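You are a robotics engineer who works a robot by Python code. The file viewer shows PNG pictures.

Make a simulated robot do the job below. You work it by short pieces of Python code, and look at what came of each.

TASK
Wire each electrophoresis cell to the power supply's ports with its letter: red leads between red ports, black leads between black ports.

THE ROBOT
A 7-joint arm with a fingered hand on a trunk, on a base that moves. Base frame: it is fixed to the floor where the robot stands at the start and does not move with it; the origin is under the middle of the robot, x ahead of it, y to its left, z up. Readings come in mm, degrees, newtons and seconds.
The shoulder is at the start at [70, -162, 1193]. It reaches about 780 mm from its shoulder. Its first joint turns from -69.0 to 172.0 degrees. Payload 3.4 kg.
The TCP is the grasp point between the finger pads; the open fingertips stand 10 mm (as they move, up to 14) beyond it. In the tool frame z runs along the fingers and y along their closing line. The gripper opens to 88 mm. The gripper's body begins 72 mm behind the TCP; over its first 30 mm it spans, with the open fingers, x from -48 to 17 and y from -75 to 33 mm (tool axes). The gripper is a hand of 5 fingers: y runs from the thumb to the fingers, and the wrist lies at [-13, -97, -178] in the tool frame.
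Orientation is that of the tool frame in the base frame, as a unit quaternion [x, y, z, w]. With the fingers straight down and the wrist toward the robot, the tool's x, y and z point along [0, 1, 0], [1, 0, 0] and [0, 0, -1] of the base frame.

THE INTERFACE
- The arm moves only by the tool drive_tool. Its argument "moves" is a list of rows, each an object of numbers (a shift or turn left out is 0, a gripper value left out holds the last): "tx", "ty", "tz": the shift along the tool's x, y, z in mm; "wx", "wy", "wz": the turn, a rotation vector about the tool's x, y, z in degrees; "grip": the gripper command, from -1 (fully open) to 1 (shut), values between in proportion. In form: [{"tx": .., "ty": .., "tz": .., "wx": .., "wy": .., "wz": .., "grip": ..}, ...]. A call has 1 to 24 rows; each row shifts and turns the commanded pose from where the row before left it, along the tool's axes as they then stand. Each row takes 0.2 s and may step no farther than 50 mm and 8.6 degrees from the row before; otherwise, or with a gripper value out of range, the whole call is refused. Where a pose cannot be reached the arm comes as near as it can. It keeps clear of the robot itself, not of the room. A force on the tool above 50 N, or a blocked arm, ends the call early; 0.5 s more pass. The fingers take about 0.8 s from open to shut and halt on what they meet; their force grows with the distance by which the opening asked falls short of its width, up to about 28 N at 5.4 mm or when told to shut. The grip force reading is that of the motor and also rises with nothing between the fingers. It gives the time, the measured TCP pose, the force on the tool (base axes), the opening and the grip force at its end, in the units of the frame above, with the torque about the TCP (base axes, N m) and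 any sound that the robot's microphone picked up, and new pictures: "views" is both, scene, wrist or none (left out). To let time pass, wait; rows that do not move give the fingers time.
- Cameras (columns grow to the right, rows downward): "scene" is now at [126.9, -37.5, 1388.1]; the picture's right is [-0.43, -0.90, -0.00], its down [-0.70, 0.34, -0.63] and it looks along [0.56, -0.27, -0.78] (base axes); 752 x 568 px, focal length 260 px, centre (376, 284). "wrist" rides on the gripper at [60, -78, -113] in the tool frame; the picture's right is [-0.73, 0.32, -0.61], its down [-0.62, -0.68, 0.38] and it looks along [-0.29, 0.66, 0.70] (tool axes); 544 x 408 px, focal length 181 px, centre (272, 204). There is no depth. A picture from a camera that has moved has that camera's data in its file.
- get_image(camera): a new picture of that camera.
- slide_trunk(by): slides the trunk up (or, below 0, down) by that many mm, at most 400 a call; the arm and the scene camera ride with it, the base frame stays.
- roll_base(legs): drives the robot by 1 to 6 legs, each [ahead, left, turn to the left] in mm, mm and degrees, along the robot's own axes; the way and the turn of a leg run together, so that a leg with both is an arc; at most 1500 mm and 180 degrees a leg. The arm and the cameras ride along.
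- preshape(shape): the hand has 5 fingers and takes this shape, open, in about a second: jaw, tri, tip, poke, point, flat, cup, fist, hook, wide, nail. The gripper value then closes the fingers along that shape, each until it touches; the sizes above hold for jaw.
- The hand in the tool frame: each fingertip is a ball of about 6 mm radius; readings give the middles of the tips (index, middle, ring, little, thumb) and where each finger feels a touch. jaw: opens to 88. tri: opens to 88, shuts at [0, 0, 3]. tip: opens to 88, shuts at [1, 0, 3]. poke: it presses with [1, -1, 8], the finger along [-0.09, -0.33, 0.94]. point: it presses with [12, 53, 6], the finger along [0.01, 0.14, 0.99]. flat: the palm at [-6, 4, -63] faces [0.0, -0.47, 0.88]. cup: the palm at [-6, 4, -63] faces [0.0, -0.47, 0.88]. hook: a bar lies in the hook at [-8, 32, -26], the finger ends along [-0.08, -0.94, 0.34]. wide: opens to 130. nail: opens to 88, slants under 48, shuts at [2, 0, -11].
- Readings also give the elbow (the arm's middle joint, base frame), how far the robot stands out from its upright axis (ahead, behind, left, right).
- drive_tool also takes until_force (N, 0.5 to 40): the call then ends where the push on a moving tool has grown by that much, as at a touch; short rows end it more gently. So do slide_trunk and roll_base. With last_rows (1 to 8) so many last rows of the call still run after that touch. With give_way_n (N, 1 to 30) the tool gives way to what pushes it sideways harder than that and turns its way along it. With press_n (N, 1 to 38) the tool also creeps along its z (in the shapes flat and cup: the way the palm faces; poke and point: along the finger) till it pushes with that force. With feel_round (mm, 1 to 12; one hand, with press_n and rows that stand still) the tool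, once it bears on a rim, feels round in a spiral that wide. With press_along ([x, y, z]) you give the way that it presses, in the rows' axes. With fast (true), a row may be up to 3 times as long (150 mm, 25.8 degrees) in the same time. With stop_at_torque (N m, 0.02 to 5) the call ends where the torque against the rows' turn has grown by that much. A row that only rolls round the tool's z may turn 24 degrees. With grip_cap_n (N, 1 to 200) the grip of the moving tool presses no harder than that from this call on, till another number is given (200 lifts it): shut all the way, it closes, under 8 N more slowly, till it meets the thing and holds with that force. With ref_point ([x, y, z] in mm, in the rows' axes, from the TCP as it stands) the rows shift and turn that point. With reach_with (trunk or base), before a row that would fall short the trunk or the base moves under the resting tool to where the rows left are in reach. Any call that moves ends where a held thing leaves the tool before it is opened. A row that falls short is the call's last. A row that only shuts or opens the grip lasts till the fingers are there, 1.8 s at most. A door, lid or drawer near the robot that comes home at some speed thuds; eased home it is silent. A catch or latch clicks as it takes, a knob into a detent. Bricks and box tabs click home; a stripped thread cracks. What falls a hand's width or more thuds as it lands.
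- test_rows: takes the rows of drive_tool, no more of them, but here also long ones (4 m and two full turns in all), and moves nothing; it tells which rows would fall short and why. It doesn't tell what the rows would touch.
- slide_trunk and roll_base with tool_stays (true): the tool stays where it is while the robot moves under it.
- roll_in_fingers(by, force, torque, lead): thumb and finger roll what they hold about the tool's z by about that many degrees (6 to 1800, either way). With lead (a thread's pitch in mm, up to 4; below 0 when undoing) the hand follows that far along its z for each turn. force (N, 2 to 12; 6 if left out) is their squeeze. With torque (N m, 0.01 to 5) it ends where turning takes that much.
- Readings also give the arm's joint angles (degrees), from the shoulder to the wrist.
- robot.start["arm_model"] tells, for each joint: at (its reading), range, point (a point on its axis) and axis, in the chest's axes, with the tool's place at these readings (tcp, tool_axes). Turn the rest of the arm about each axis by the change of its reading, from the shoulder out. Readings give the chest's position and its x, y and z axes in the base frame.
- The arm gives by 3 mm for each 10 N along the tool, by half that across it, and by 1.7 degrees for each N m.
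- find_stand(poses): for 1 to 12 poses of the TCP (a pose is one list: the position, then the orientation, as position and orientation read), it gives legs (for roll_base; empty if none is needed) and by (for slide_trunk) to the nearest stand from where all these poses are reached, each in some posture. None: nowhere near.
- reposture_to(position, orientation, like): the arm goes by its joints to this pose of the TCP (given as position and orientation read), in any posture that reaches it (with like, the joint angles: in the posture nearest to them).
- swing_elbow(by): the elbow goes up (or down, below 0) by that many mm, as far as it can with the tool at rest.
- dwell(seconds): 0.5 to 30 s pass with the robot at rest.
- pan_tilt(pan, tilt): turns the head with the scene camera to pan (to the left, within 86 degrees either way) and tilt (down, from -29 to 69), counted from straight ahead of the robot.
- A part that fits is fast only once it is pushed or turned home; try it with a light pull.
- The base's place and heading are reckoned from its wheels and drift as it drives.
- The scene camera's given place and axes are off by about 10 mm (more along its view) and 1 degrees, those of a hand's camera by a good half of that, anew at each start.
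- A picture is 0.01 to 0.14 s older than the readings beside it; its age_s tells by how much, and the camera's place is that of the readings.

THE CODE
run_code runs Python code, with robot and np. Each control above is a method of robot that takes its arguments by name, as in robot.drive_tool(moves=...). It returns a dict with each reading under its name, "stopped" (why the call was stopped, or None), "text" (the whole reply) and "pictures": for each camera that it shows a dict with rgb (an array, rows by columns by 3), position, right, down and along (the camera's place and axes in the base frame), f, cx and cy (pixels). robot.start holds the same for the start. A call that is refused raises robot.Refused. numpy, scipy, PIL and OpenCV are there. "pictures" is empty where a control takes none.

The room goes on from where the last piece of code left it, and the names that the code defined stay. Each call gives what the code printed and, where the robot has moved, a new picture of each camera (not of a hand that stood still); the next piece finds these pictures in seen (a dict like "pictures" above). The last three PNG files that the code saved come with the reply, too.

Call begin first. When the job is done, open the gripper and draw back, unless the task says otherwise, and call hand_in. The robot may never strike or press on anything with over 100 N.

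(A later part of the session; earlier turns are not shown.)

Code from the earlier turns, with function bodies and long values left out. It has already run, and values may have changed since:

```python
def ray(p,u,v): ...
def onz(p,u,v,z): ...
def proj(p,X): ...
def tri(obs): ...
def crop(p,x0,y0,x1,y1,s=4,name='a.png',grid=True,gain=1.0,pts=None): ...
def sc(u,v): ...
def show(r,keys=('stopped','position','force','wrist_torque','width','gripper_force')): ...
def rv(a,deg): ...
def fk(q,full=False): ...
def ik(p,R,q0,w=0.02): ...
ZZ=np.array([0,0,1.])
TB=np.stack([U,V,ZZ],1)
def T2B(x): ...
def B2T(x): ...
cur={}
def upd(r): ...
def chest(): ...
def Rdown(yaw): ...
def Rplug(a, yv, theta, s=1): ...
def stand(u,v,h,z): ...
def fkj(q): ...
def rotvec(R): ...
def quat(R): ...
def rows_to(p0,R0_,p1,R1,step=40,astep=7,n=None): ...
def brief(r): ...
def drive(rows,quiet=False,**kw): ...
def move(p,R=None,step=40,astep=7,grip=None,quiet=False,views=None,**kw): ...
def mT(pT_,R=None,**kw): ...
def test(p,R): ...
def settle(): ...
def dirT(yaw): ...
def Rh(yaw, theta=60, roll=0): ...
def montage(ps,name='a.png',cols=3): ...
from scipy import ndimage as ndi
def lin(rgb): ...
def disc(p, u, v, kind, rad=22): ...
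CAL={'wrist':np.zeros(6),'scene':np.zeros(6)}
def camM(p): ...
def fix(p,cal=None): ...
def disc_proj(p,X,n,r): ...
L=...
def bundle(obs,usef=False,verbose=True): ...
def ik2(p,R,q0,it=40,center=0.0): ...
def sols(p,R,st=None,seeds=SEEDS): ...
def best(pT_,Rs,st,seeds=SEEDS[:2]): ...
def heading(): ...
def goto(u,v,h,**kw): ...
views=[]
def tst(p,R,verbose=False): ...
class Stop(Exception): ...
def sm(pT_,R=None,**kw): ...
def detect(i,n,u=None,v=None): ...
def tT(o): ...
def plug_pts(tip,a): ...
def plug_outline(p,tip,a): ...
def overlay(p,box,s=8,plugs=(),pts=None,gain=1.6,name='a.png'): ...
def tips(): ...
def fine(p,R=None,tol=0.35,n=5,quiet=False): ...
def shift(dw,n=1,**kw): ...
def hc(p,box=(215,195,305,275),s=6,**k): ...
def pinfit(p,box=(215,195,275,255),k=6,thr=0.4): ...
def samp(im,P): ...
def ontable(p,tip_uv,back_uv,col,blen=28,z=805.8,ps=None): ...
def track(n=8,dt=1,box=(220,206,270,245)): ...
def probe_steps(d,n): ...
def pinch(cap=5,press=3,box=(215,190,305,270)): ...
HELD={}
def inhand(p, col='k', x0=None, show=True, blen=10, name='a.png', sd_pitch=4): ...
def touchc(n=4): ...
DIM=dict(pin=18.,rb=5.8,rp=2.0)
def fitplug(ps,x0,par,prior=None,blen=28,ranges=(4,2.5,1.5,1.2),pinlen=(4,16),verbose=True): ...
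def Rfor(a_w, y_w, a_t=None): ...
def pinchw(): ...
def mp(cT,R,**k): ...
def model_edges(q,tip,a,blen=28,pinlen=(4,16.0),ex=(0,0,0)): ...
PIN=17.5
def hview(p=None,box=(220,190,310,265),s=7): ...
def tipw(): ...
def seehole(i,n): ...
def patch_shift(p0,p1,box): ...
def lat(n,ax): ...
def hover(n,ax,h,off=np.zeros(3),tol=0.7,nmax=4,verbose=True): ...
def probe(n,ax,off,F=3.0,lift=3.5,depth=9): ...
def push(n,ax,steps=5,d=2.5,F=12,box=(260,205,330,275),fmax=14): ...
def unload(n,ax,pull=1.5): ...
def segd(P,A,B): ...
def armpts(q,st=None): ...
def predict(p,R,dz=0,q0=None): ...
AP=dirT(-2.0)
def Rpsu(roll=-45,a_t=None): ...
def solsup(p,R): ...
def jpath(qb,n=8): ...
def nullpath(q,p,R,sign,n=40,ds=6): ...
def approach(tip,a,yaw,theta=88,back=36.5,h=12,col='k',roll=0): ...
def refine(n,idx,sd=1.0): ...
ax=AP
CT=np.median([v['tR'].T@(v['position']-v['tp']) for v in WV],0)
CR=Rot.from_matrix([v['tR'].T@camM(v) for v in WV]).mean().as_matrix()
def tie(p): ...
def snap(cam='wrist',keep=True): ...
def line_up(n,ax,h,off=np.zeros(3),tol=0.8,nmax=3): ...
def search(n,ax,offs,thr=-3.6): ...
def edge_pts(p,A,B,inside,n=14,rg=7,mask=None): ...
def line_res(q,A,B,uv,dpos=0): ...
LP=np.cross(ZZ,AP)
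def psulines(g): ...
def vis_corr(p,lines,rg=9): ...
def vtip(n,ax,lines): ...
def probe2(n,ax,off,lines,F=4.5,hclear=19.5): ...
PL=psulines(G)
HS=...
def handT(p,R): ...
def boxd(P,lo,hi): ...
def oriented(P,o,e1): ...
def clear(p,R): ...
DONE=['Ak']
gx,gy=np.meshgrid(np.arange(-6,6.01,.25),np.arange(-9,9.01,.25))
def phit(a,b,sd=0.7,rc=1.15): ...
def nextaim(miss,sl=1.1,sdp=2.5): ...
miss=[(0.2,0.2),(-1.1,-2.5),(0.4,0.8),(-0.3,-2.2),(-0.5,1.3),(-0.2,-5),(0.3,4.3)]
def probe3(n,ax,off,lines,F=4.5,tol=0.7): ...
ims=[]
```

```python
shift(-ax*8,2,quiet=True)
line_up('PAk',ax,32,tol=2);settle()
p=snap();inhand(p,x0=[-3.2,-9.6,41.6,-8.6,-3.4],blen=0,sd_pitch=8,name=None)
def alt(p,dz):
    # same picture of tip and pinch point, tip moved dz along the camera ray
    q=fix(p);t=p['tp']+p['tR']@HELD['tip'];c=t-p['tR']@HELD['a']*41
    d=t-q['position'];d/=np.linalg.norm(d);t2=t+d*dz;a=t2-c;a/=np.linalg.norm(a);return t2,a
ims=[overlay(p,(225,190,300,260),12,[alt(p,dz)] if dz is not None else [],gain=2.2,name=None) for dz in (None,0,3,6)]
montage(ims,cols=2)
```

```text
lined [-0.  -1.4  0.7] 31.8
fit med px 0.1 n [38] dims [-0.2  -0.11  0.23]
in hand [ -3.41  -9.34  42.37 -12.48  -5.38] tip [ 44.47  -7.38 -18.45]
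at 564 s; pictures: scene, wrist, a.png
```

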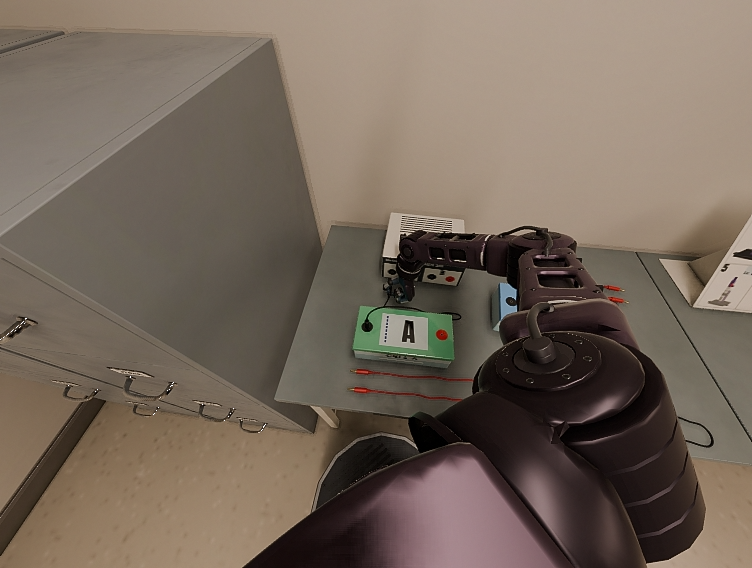

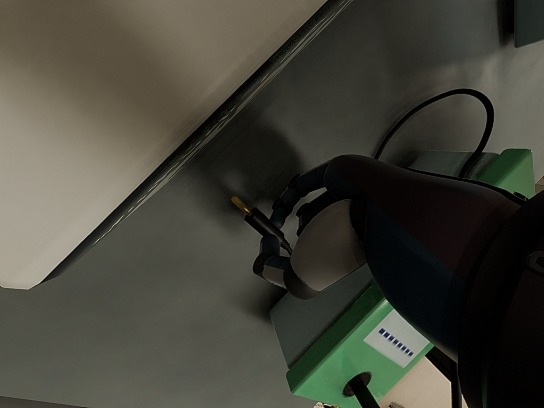

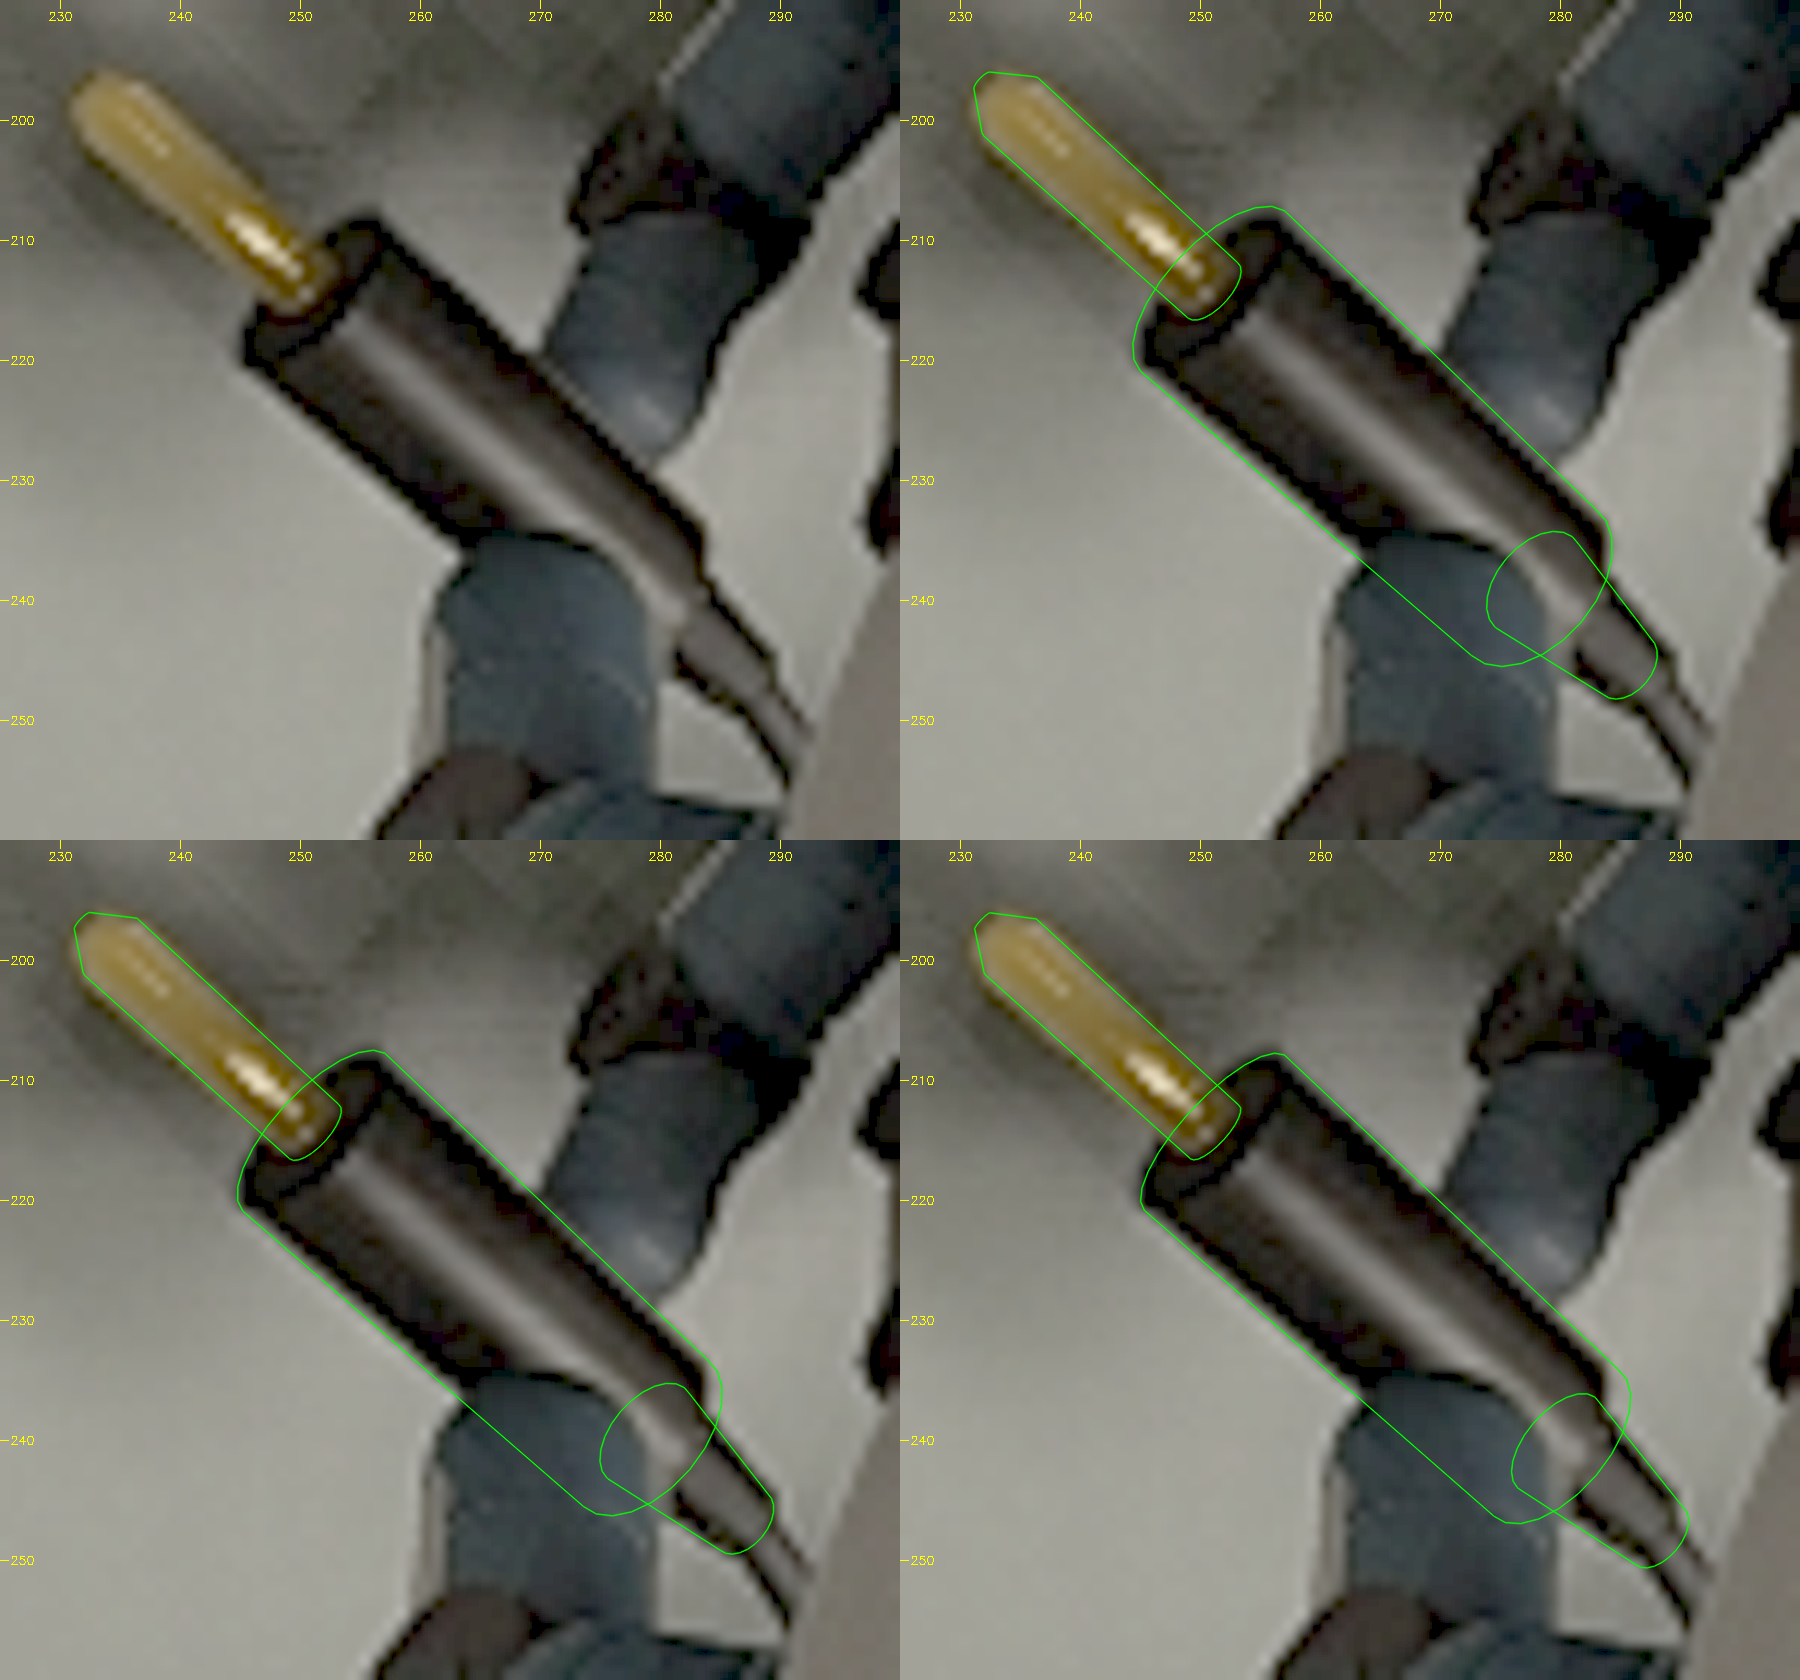

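```python
t2,a2=alt(p,3.7);HELD['tip']=p['tR'].T@(t2-p['tp']);HELD['a']=p['tR'].T@a2;print(HELD['tip'],HELD['a'],B2T(cur['R']@HELD['a']))
miss=miss[:7]+[(a_,b_-3.6) for a_,b_ in miss[7:]]
line_up('PAk',ax,6,tol=2);ims=[]
for a_,b_ in [(0,2.4),(1.8,1),(-1.8,1.5),(0,6)]:
    h,p,at=probe3('PAk',ax,LP*a_+ZZ*b_,PL);ims.append(overlay(p,(250,205,310,265),7,gain=2,name=None))
    if h<-3.2 or cur['width']<1: break
    miss.append((at@LP,at@ZZ))
montage(ims,cols=4)
```

```text
[ 44.1   -5.17 -15.51] [ 0.99 -0.04 -0.15] [ 1.   -0.03 -0.01]
lined [0.  1.3 1. ] 7.4
 aim [0.  0.  2.4] from [0.  0.4 1.8] 2.5 at [-0.  -0.8  2.7] h -2.3 F [-3.1 -0.2 -0.3] stopped in row 9:  w 5.1
 aim [0.1 1.8 1. ] from [0.1 2.  0.5] 1.7 at [0.  1.  0.5] h -1.8 F [-2.4 -0.   0. ] stopped in row 8:  w 5.1
 aim [-0.1 -1.8  1.5] from [-0.1 -2.6  1.4] 1.9 at [-0.  -0.5  1.4] h -1.6 F [-2.7  0.3 -0.2] stopped in row 9:  w 5.1
 aim [0. 0. 6.] from [0.  0.1 6.7] 2.6 at [-0.  -0.3  6.1] h -6.9 F [-2.1 -0.4 -0.4] stopped in row 11: w 5.0
at 588 s; pictures: scene, wrist, a.png
```

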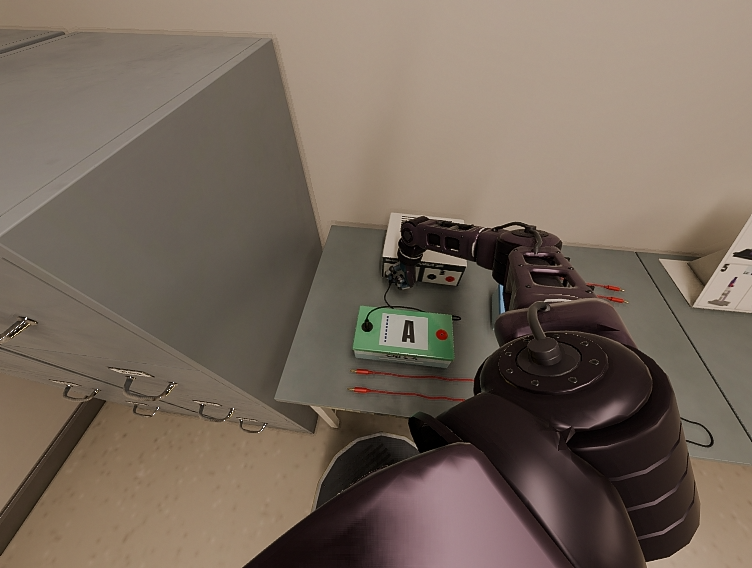

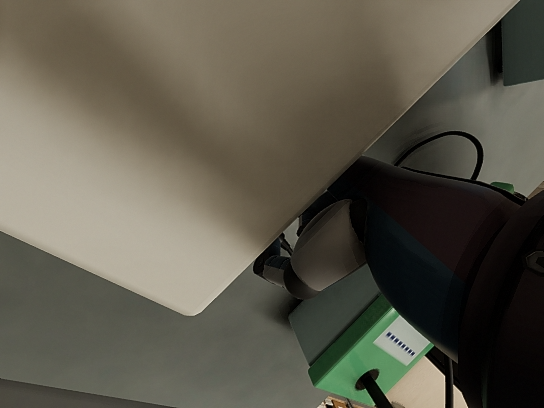

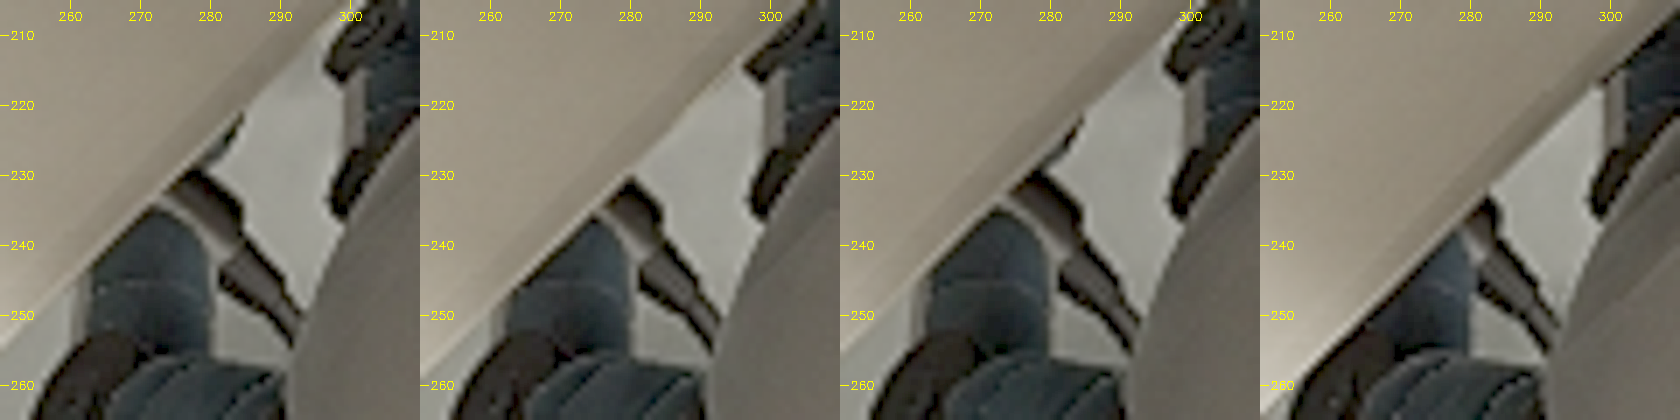

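```python
camt=CT+CR@CAL['wrist'][:3]
def deepen(dz):
    d=HELD['tip']-camt;d/=np.linalg.norm(d);c=HELD['tip']-HELD['a']*np.linalg.norm(HELD['tip']-HELD['c'])
    HELD['tip']=HELD['tip']+d*dz;a=HELD['tip']-(c+d*dz*0.15);HELD['a']=a/np.linalg.norm(a);print('held',HELD['tip'],HELD['a'])
deepen(6.3)
def align(ax,frac=1.0,back=0):
    w=np.cross(cur['R']@HELD['a'],ax);wt=cur['R'].T@w*np.degrees(1)*frac;n=max(1,int(np.ceil(np.linalg.norm(wt)/1.5)))
    print('turn',wt)
    return drive([dict(wx=float(wt[0]/n),wy=float(wt[1]/n),wz=float(wt[2]/n)) for i in range(n)]+[{},{}],ref_point=(HELD['tip']-HELD['a']*back).tolist())
r=align(ax,0.85,3)
print(vtip('PAk',ax,PL)[:2])
push('PAk',ax,3,d=2.2,F=6,box=(250,200,320,270),fmax=8)
```

```text
held [ 43.47  -1.39 -10.5 ] [ 1.    0.04 -0.05]
turn [-0.39  5.43 -3.97]
T [681.6 379.2 833.7] F [-0.7  0.2 -0.3] w 5.0 gf 9.9 q [41, 59, -67, 74, 78, -59, 141] elb [ 524.  147. 1150.]  ['touch: [[6.1, 4.2, -9.1], -, -, -, [4.2, -6.6, -10.2]]']
(array([-0.04, -0.07, -0.67]), np.float64(-5.251478358031187))
at [0.  0.8 0.5] h -5.2 F [-3.9 -0.7 -0.2] tq [0.05 0.04 0.02]    w 5.0 9.7 [[6.4, 4.7, -9.0], None, None, None, [3.7, -7.0, -10.5]]
at [-0.  -0.7  2.6] h -7.7 F [-2.7  0.4  0. ] tq [0.02 0.01 0.01]    w 5.0 9.7 [[5.5, 4.1, -8.9], None, None, None, [4.0, -6.6, -10.1]]
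at [0.1 1.5 1.2] h -9.9 F [-3.6 -0.2  0. ] tq [-0.04  0.02  0.01]    w 5.0 9.9 [[6.0, 3.8, -9.5], None, None, None, [4.0, -6.8, -9.8]]
at 593 s; pictures: scene, wrist, a.png
```

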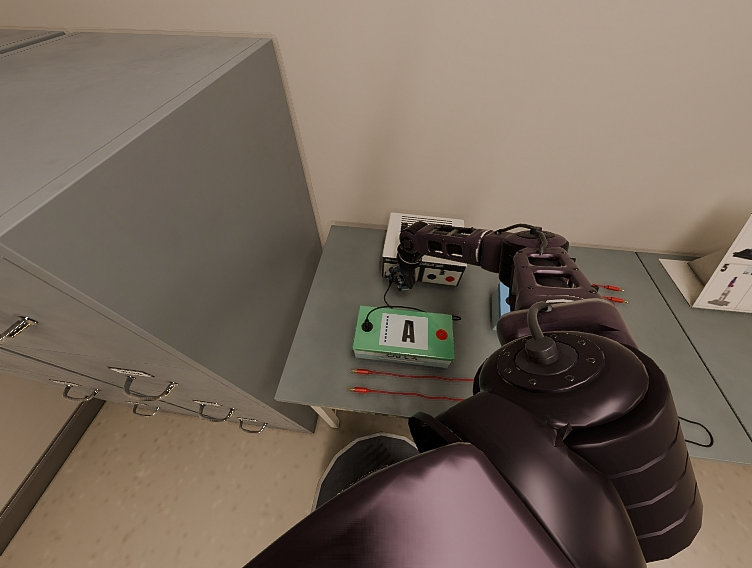

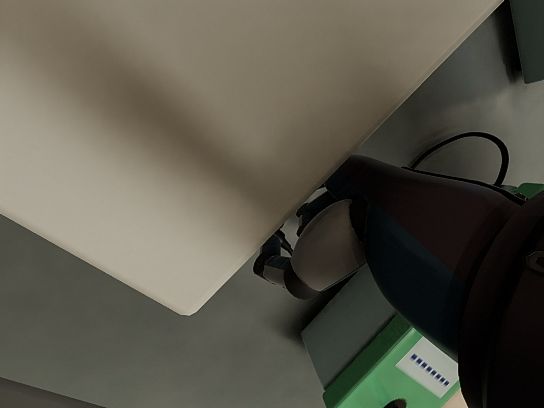

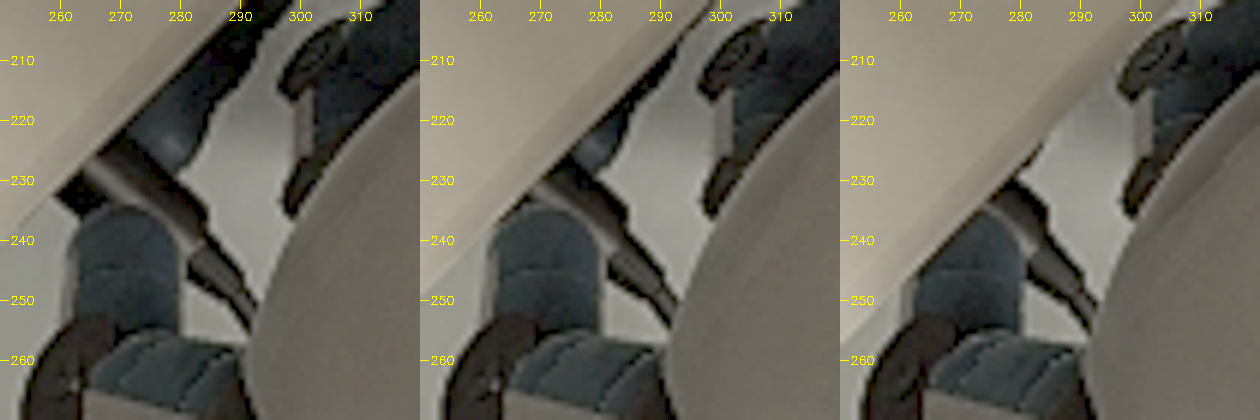

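```python
def push_home(n,ax,cap=15,fmax=16,steps=9,d=1.8):
    drive([{'grip':1},{}],grip_cap_n=cap,quiet=True);snapd=False
    for i in range(steps):
        r=shift(ax*d,2,until_force=8,quiet=True);hd=r.get('heard');r=settle();hd=hd or r.get('heard');e,hh=lat(n,ax);f=-np.array(r['mean force'])@ax
        print('at',B2T(e).round(1),'h',round(hh,1),'F',B2T(r['mean force']).round(1),'tq',(cur['R'].T@r['wrist_torque']).round(2),hd or '','w',r['width'],r['gripper_force'],r['touch'][0] if 'touch' in r else None,r['touch'][4] if 'touch' in r else None)
        if hd and 'snap' in str(hd): snapd=True
        if (snapd and f>9) or f>fmax or r['width']<1: break
    return snapd
ok=push_home('PAk',ax);print(ok)
```

```text
at [0.  0.3 1.6] h -11.2 F [-3.8  1.   1.6] tq [ 0.    0.03 -0.06]  w 5.0 15.0 [1.0, 3.6, -8.0] [2.7, -7.4, -9.7]
at [-0.  -0.1  0.9] h -12.4 F [-5.6  0.2  0.7] tq [ 0.    0.09 -0.02]  w 4.8 15.1 [2.4, 3.6, -8.0] [2.0, -6.7, -9.9]
at [-0.  -0.1  1.9] h -13.2 F [-7.5  0.9  1.1] tq [-0.04  0.08 -0.02]  w 4.4 15.3 [1.8, 4.0, -8.1] [1.4, -7.9, -8.9]
at [0.  0.7 0.8] h -14.3 F [-9.3  0.8  1. ] tq [ 0.01  0.1  -0.02]  w 4.3 14.9 [2.7, 3.9, -8.6] [1.2, -7.0, -9.0]
at [-0.  -0.5  1. ] h -13.7 F [-11.1   1.7   1.6] tq [-0.02  0.08 -0.02]  w 4.1 15.2 [1.6, 4.0, -7.5] [1.0, -6.7, -9.7]
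at [-0.  -0.1  1.2] h -16.2 F [-11.6   0.4   1.2] tq [0.02 0.15 0.04]  w 4.2 15.7 [2.1, 3.7, -7.6] [0.4, -6.8, -9.4]
at [0.  0.5 0.9] h -19.9 F [-9.   0.1  1.4] tq [0.   0.13 0.04]  w 4.1 14.8 [1.3, 4.0, -7.5] [-0.6, -8.1, -8.9]
at [-0.  -0.1  0.3] h -20.3 F [-10.1   1.1   0.9] tq [-0.    0.11 -0.01] snap w 4.1 14.9 [0.8, 2.9, -7.8] [-0.5, -8.2, -9.7]
True
at 604 s; pictures: scene, wrist
```

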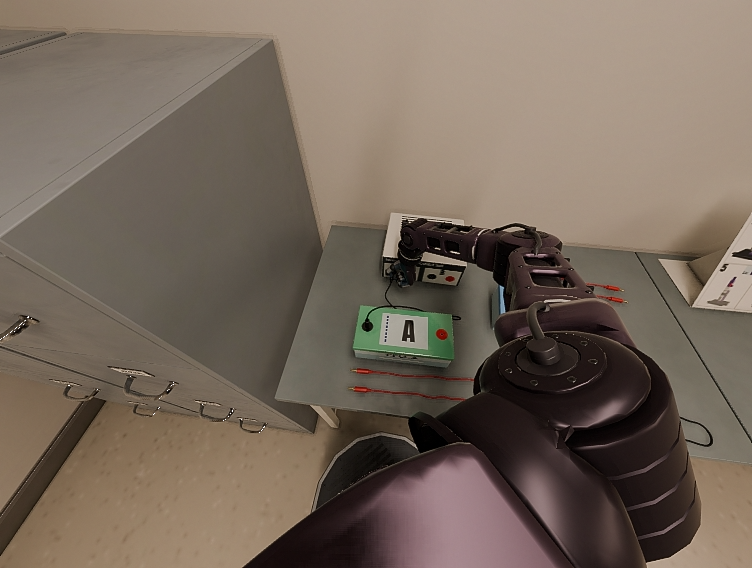

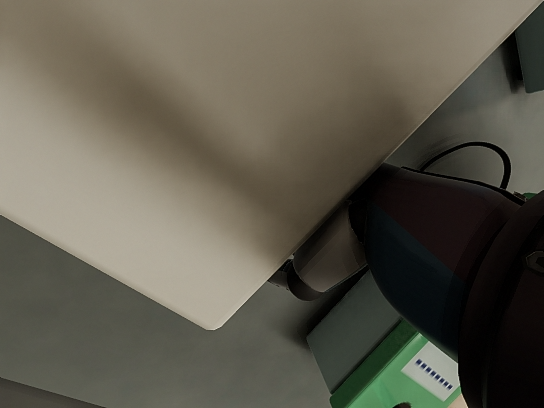

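```python
r=shift(ax*1.5,2,until_force=5,quiet=True);r=settle();brief(r)
unload('PAk',ax)
shift(ax*0.7,1,quiet=True)
r=drive([{'grip':0.8},{'grip':0.6},{'grip':0.4},{}])
r=shift(-ax*5-cur['R'][:,2]*22,3)
r=shift(-ax*45+ZZ*15,4);settle()
r=sm(B2T(cur['p'])+[-10,0,20],rv(LP,-10)@cur['R']);settle()
p=snap();overlay(p,(130,110,310,270),6,[(L['PAk']+ax*PIN,ax)],gain=1.8)
DONE.append('PAk')
```

```text
T [697.  378.6 833.6] F [-13.1   0.8   1.2] w 4.1 gf 15.1 q [42, 56, -66, 67, 80, -60, 136] elb [ 524.  164. 1144.]  ['touch: [[0.9, 3.5, -7.8], -, -, -, [1.0, -6.7, -10.4]]']
  h -20.5 F [-13.3   0.7   1.4] 
  h -22.5 F [-9.6  0.4  1.4] 
  h -20.2 F [-5.2  0.6  0.5] 
  h -19.7 F [-2.2  1.4  1.4] 
  h -19.4 F [-1.1  1.3  2.5] 
  h -18.4 F [2.  0.8 2.1] 
T [695.5 380.5 834.9] F [ 0.4 -0.2  0.5] w 25.7 gf 0.1 q [42, 57, -66, 69, 79, -60, 138] elb [ 525.  159. 1148.]  
T [691.7 364.8 849.9] F [-0.1 -0.4 -0.4] w 25.7 gf 0.0 q [41, 61, -65, 74, 80, -61, 139] elb [ 522.  138. 1162.]  
T [646.8 364.8 865. ] F [0.3 0.3 0.5] w 25.7 gf 0.1 q [38, 67, -66, 90, 76, -60, 151] elb [ 511.  110. 1178.]  
T [635.2 368.4 883.8] F [-0.4  0.5  0.1] w 25.7 gf 0.1 q [36, 71, -66, 104, 60, -58, 167] elb [ 510.   93. 1188.]  
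   err [-1.3  2.8 -2.2] [-0.1  0.1  0.2]
at 617 s; pictures: scene, wrist, a.png
```

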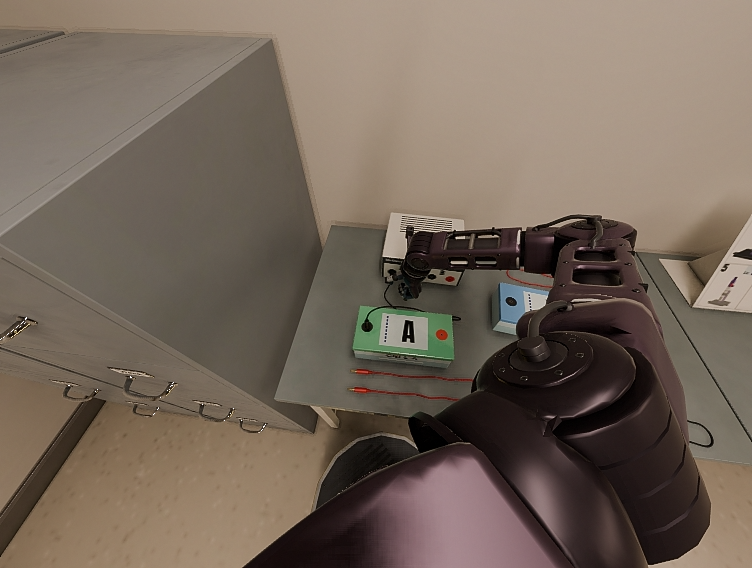

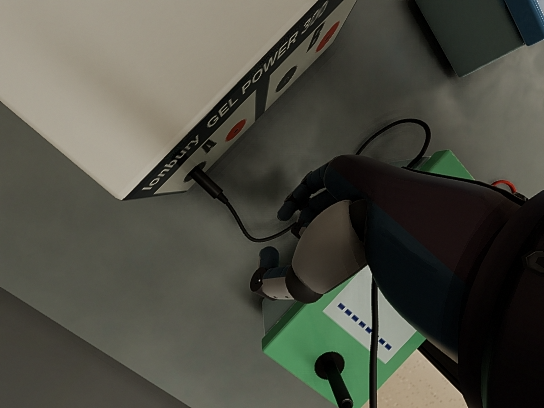

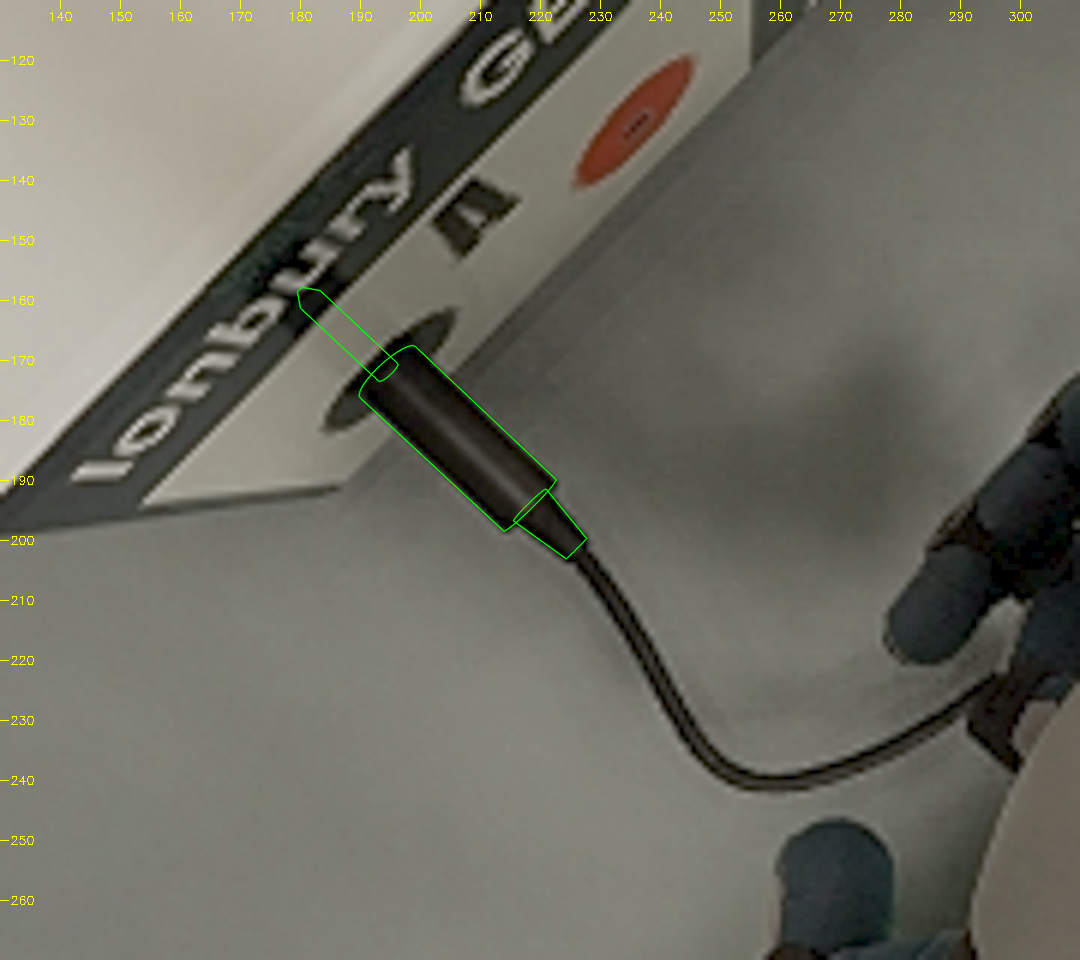

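```python
ph=views[-2];print(B2T(ph['tp']))
t_=ph['tp']+ph['tR']@HELD['tip'];a_=ph['tR']@HELD['a']
i1=overlay(ph,(225,190,300,260),11,[(t_,a_)],gain=2.2,name=None)
v35=views[35];t35,a35,_=ontable(v35,(231,212.5),(290,258),'k',blen=12,z=805.6)
i2=overlay(v35,(225,200,300,270),11,[(t35,a35)],gain=2.6,name=None)
v30=views[30];t30,a30,_=ontable(v30,(226,217.5),(279,258),'k',blen=12,z=805.6)
i3=overlay(v30,(215,200,290,270),11,[(t30,a30)],gain=2.6,name=None)
i4=overlay(views[52],(225,190,300,260),11,[(views[52]['tp']+views[52]['tR']@np.array([39.3,-6.5,-11.1]),views[52]['tR']@np.array([1,-.075,0]))],gain=2.2,name=None)
montage([i1,i2,i3,i4],cols=2)
```

```text
[642.19 378.79 827.71]
fit med px 0.14 n [34] dims [-0.78  0.05 -0.26]
plug tip [600.38 541.37] yaw 91.5
fit med px 0.12 n [33] dims [-0.74  0.05 -0.61]
plug tip [663.22 579.43] yaw 91.1
at 617 s; pictures: a.png
```

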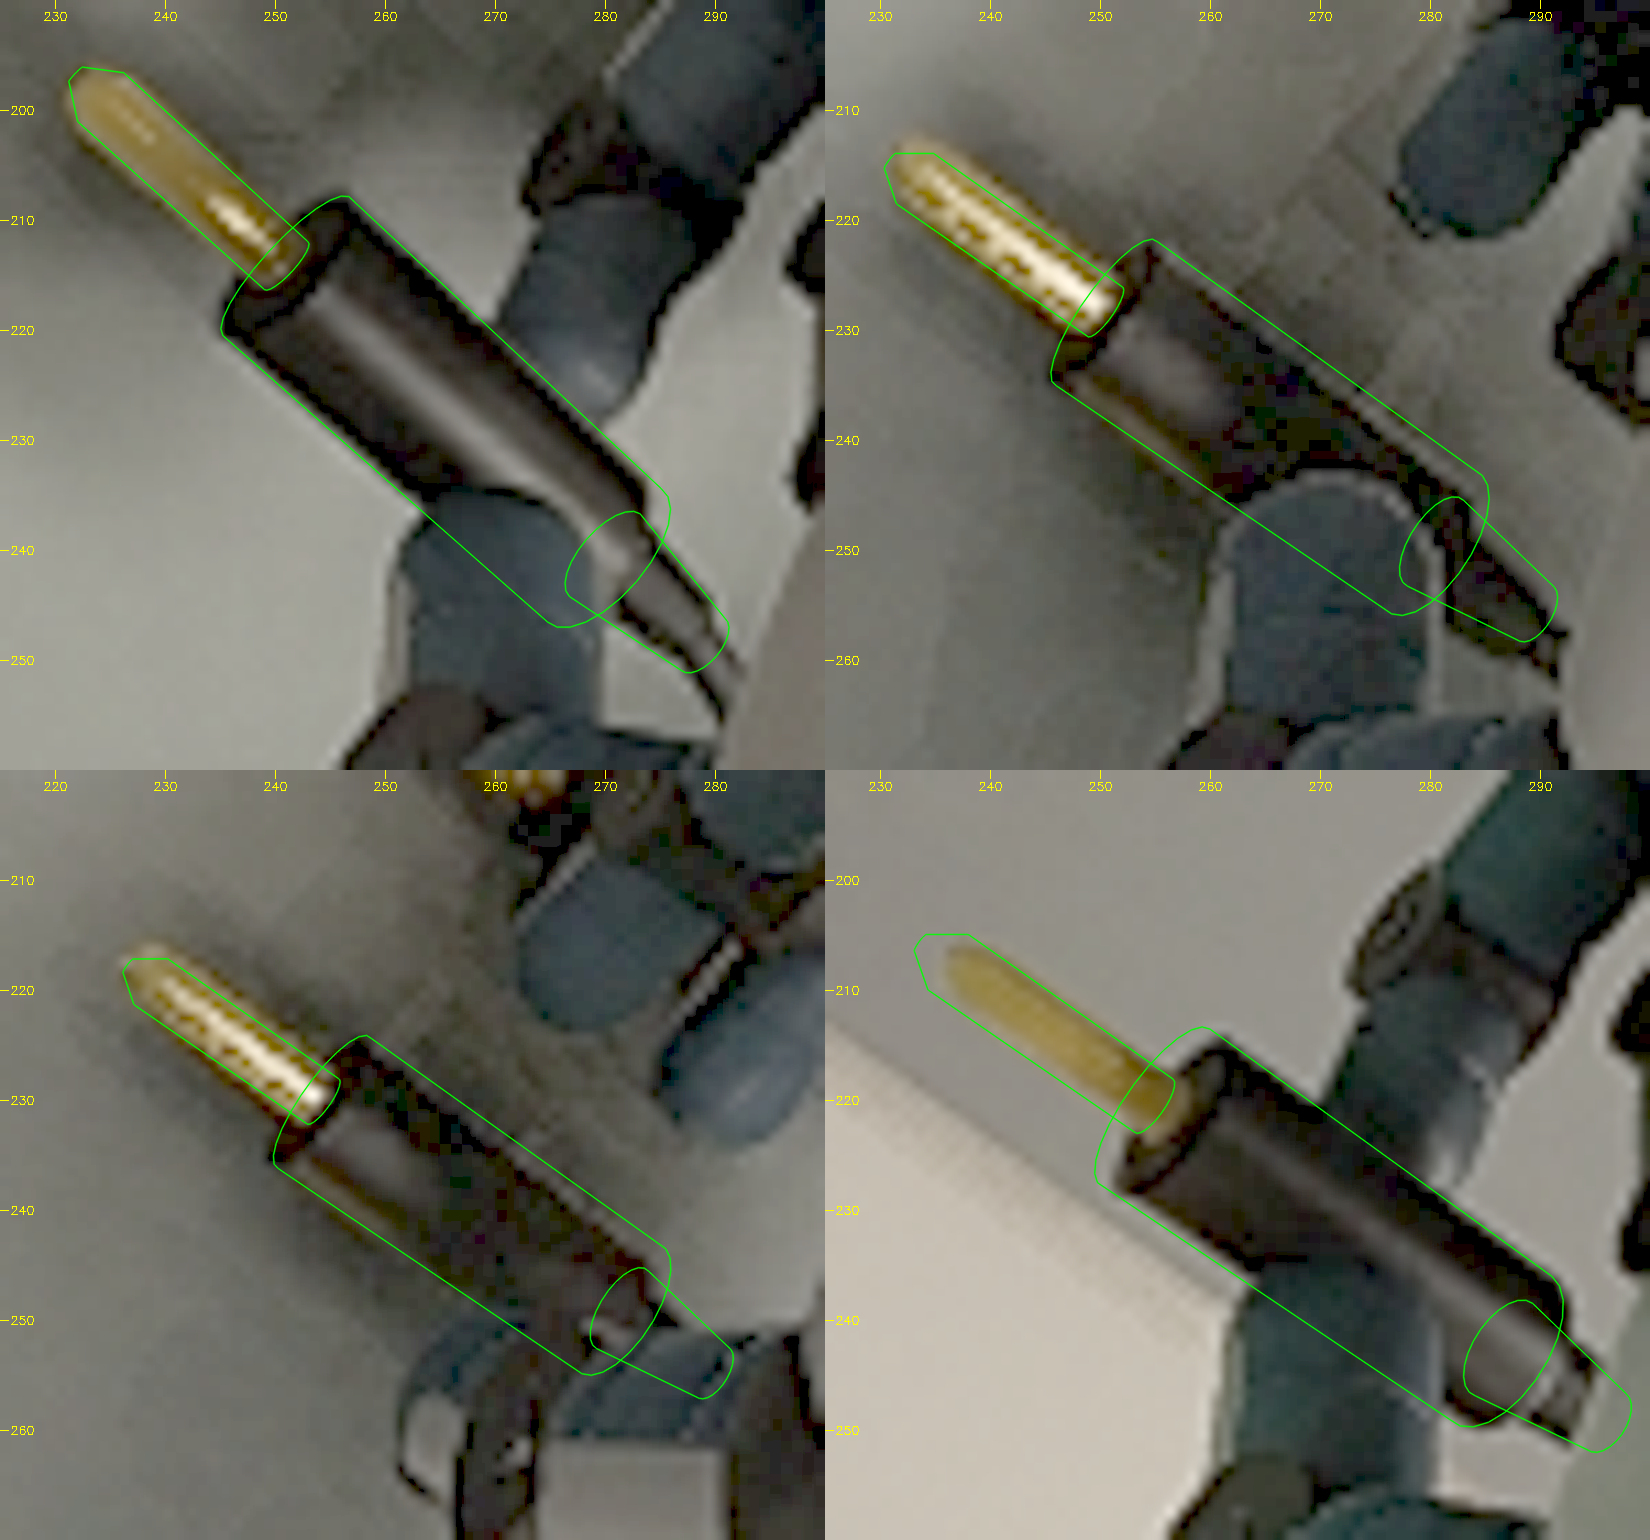

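```python
DIM.update(body=27.9,rb=5.55);RB=5.6;BODY=28.5
HELD['c']=np.array([5,-2,-9.7]);inhand(ph,x0=[-2,-9.7,39,0,0],blen=0,sd_pitch=8,name=None)
HELD['c']=np.array([4.6,-3,-11.3]);inhand(views[52],x0=[-3,-11.3,34,0,0],blen=0,sd_pitch=8,name=None)
try:
    sm((640,340,1000),quiet=True)
    sm((600,330,1010),Rh(45,80,-20))
    r=upd(robot.slide_trunk(by=80));brief(r)
    sm((470,380,1020),Rh(90,75))
    sm((400,380,930),Rh(90,80));settle()
except Stop: pass
p=snap();crop(p,100,120,340,320,5,'a.png',gain=1.5);print(B2T(cur['chest position']))
```

```text
fit med px 0.11 n [38] dims [ 0.15 -0.03 -0.49]
in hand [-3.63 -9.54 38.78 -3.35  1.92] tip [ 43.69  -2.34 -11.81]
fit med px 0.1 n [43] dims [ 0.08 -0.04 -0.58]
in hand [ -4.41 -12.21  32.83   6.3    0.34] tip [37.23 -4.22 -8.61]
T [ 601.3  331.4 1009.3] F [ 0.1 -1.  -0.1] w 25.7 gf 0.1 q [80, 81, -100, 126, 58, -82, 142] elb [ 516.   75. 1278.]  
   err [ 1.3  1.4 -0.7] [0.2 0.2 0. ]
T [ 602.   329.8 1089.5] F [0.5 0.1 0.2] w 25.7 gf 0.2 q [81, 81, -102, 126, 58, -81, 143] elb [ 516.   77. 1363.]  
NOT MOVED (470, 380, 1020) row 6, 7 (row 6: joint 3, 4, 6 at its end (1 is at the shoulder); short by 24.0 mm and 7.0 degrees; the last pose is in reach with the trunk moved by 50.0 mm; with reach_with the robot looks for a place from which the rows are in reach)
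[ 101.    320.85 1381.8 ]
at 621 s; pictures: scene, wrist, a.png
```

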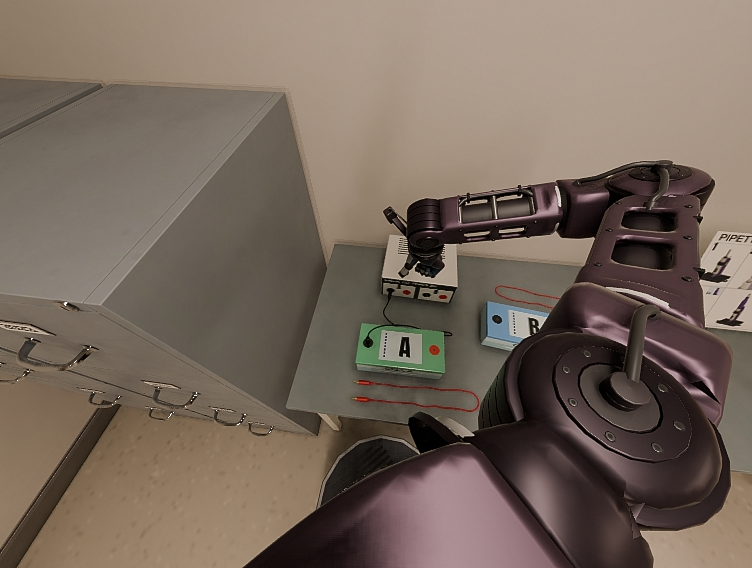

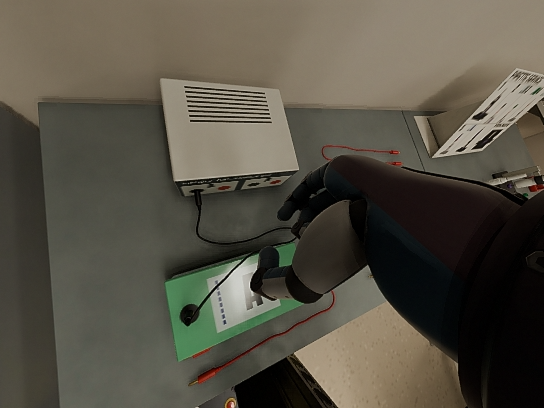

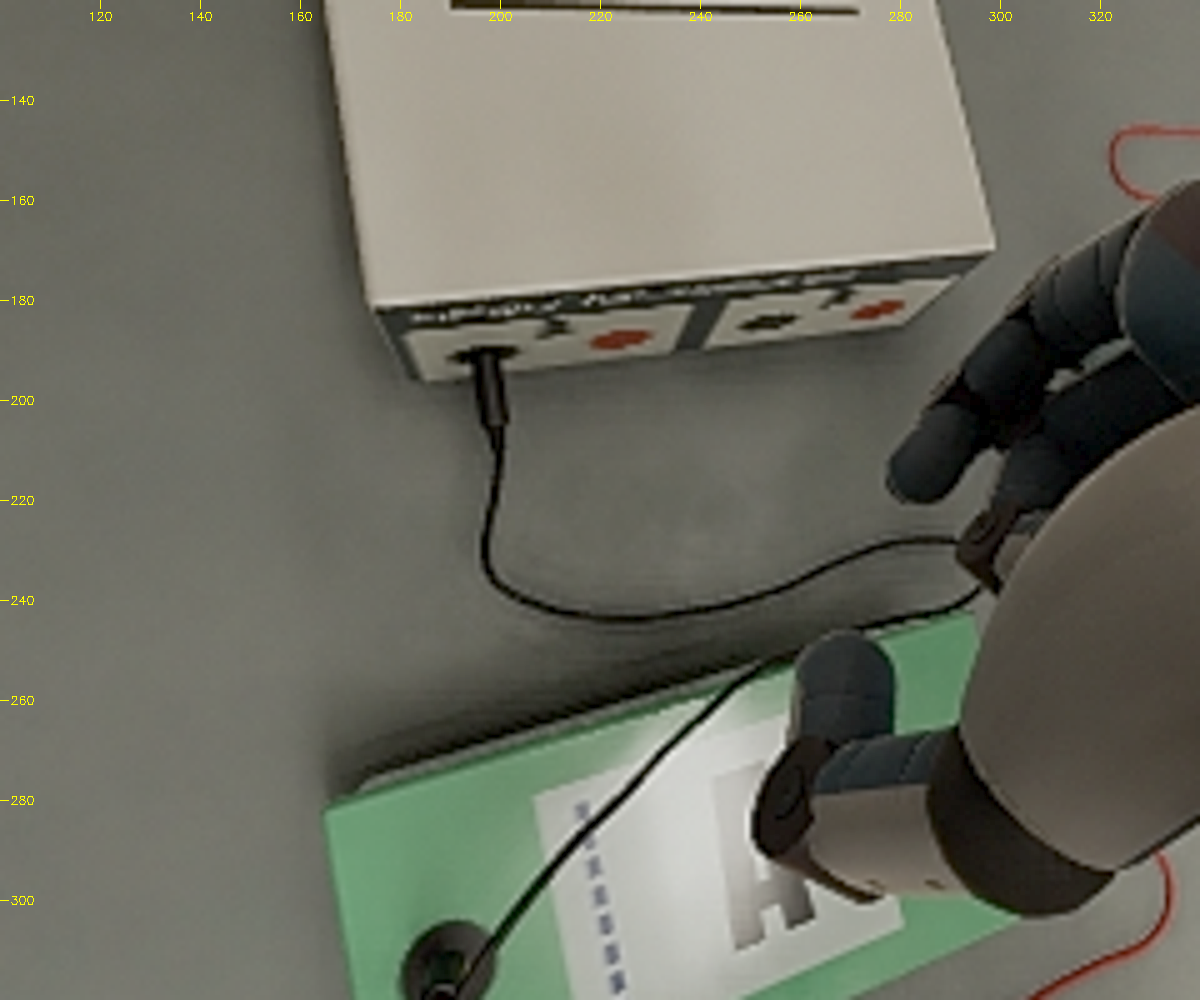

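```python
try:
    sm((600,330,990),Rh(80,60,-10))
    r=upd(robot.swing_elbow(by=-110));brief(r)
    sm((450,330,975),Rh(90,55))
    sm((385,370,900),Rh(90,65));settle()
except Stop: pass
p=snap();crop(p,100,120,340,320,5,'a.png',gain=1.5);print(B2T(cur['chest position']))
```

```text
T [601.6 330.5 990. ] F [ 0.8 -0.2  0. ] w 25.7 gf 0.1 q [60, 82, -112, 119, 0, -44, 154] elb [ 500.   58. 1335.]  
   err [1.6 0.5 0. ] [-0.1 -0.5  0.4]
T [601.1 331.4 990.4] F [-0.7  0.3  0.4] w 25.7 gf 0.0 q [-27, 61, -4, 119, 19, -50, 106] elb [ 404.   22. 1229.]  
T [447.7 328.3 976.3] F [-0.1 -0.3  1.2] w 25.7 gf 0.1 q [-52, 38, -2, 133, -20, -38, 105] elb [ 255.   -9. 1203.]  
   err [-2.3 -1.7  1.3] [ 0.  -0.5 -0.2]
T [385.8 372.3 899.8] F [-0.6  0.6  0. ] w 25.7 gf 0.1 q [-42, 22, -18, 123, -34, -47, 96] elb [ 201.   54. 1145.]  
   err [ 0.8  2.3 -0.2] [0.2 0.3 0.2]
[  99.89  321.11 1378.4 ]
at 629 s; pictures: scene, wrist, a.png
```

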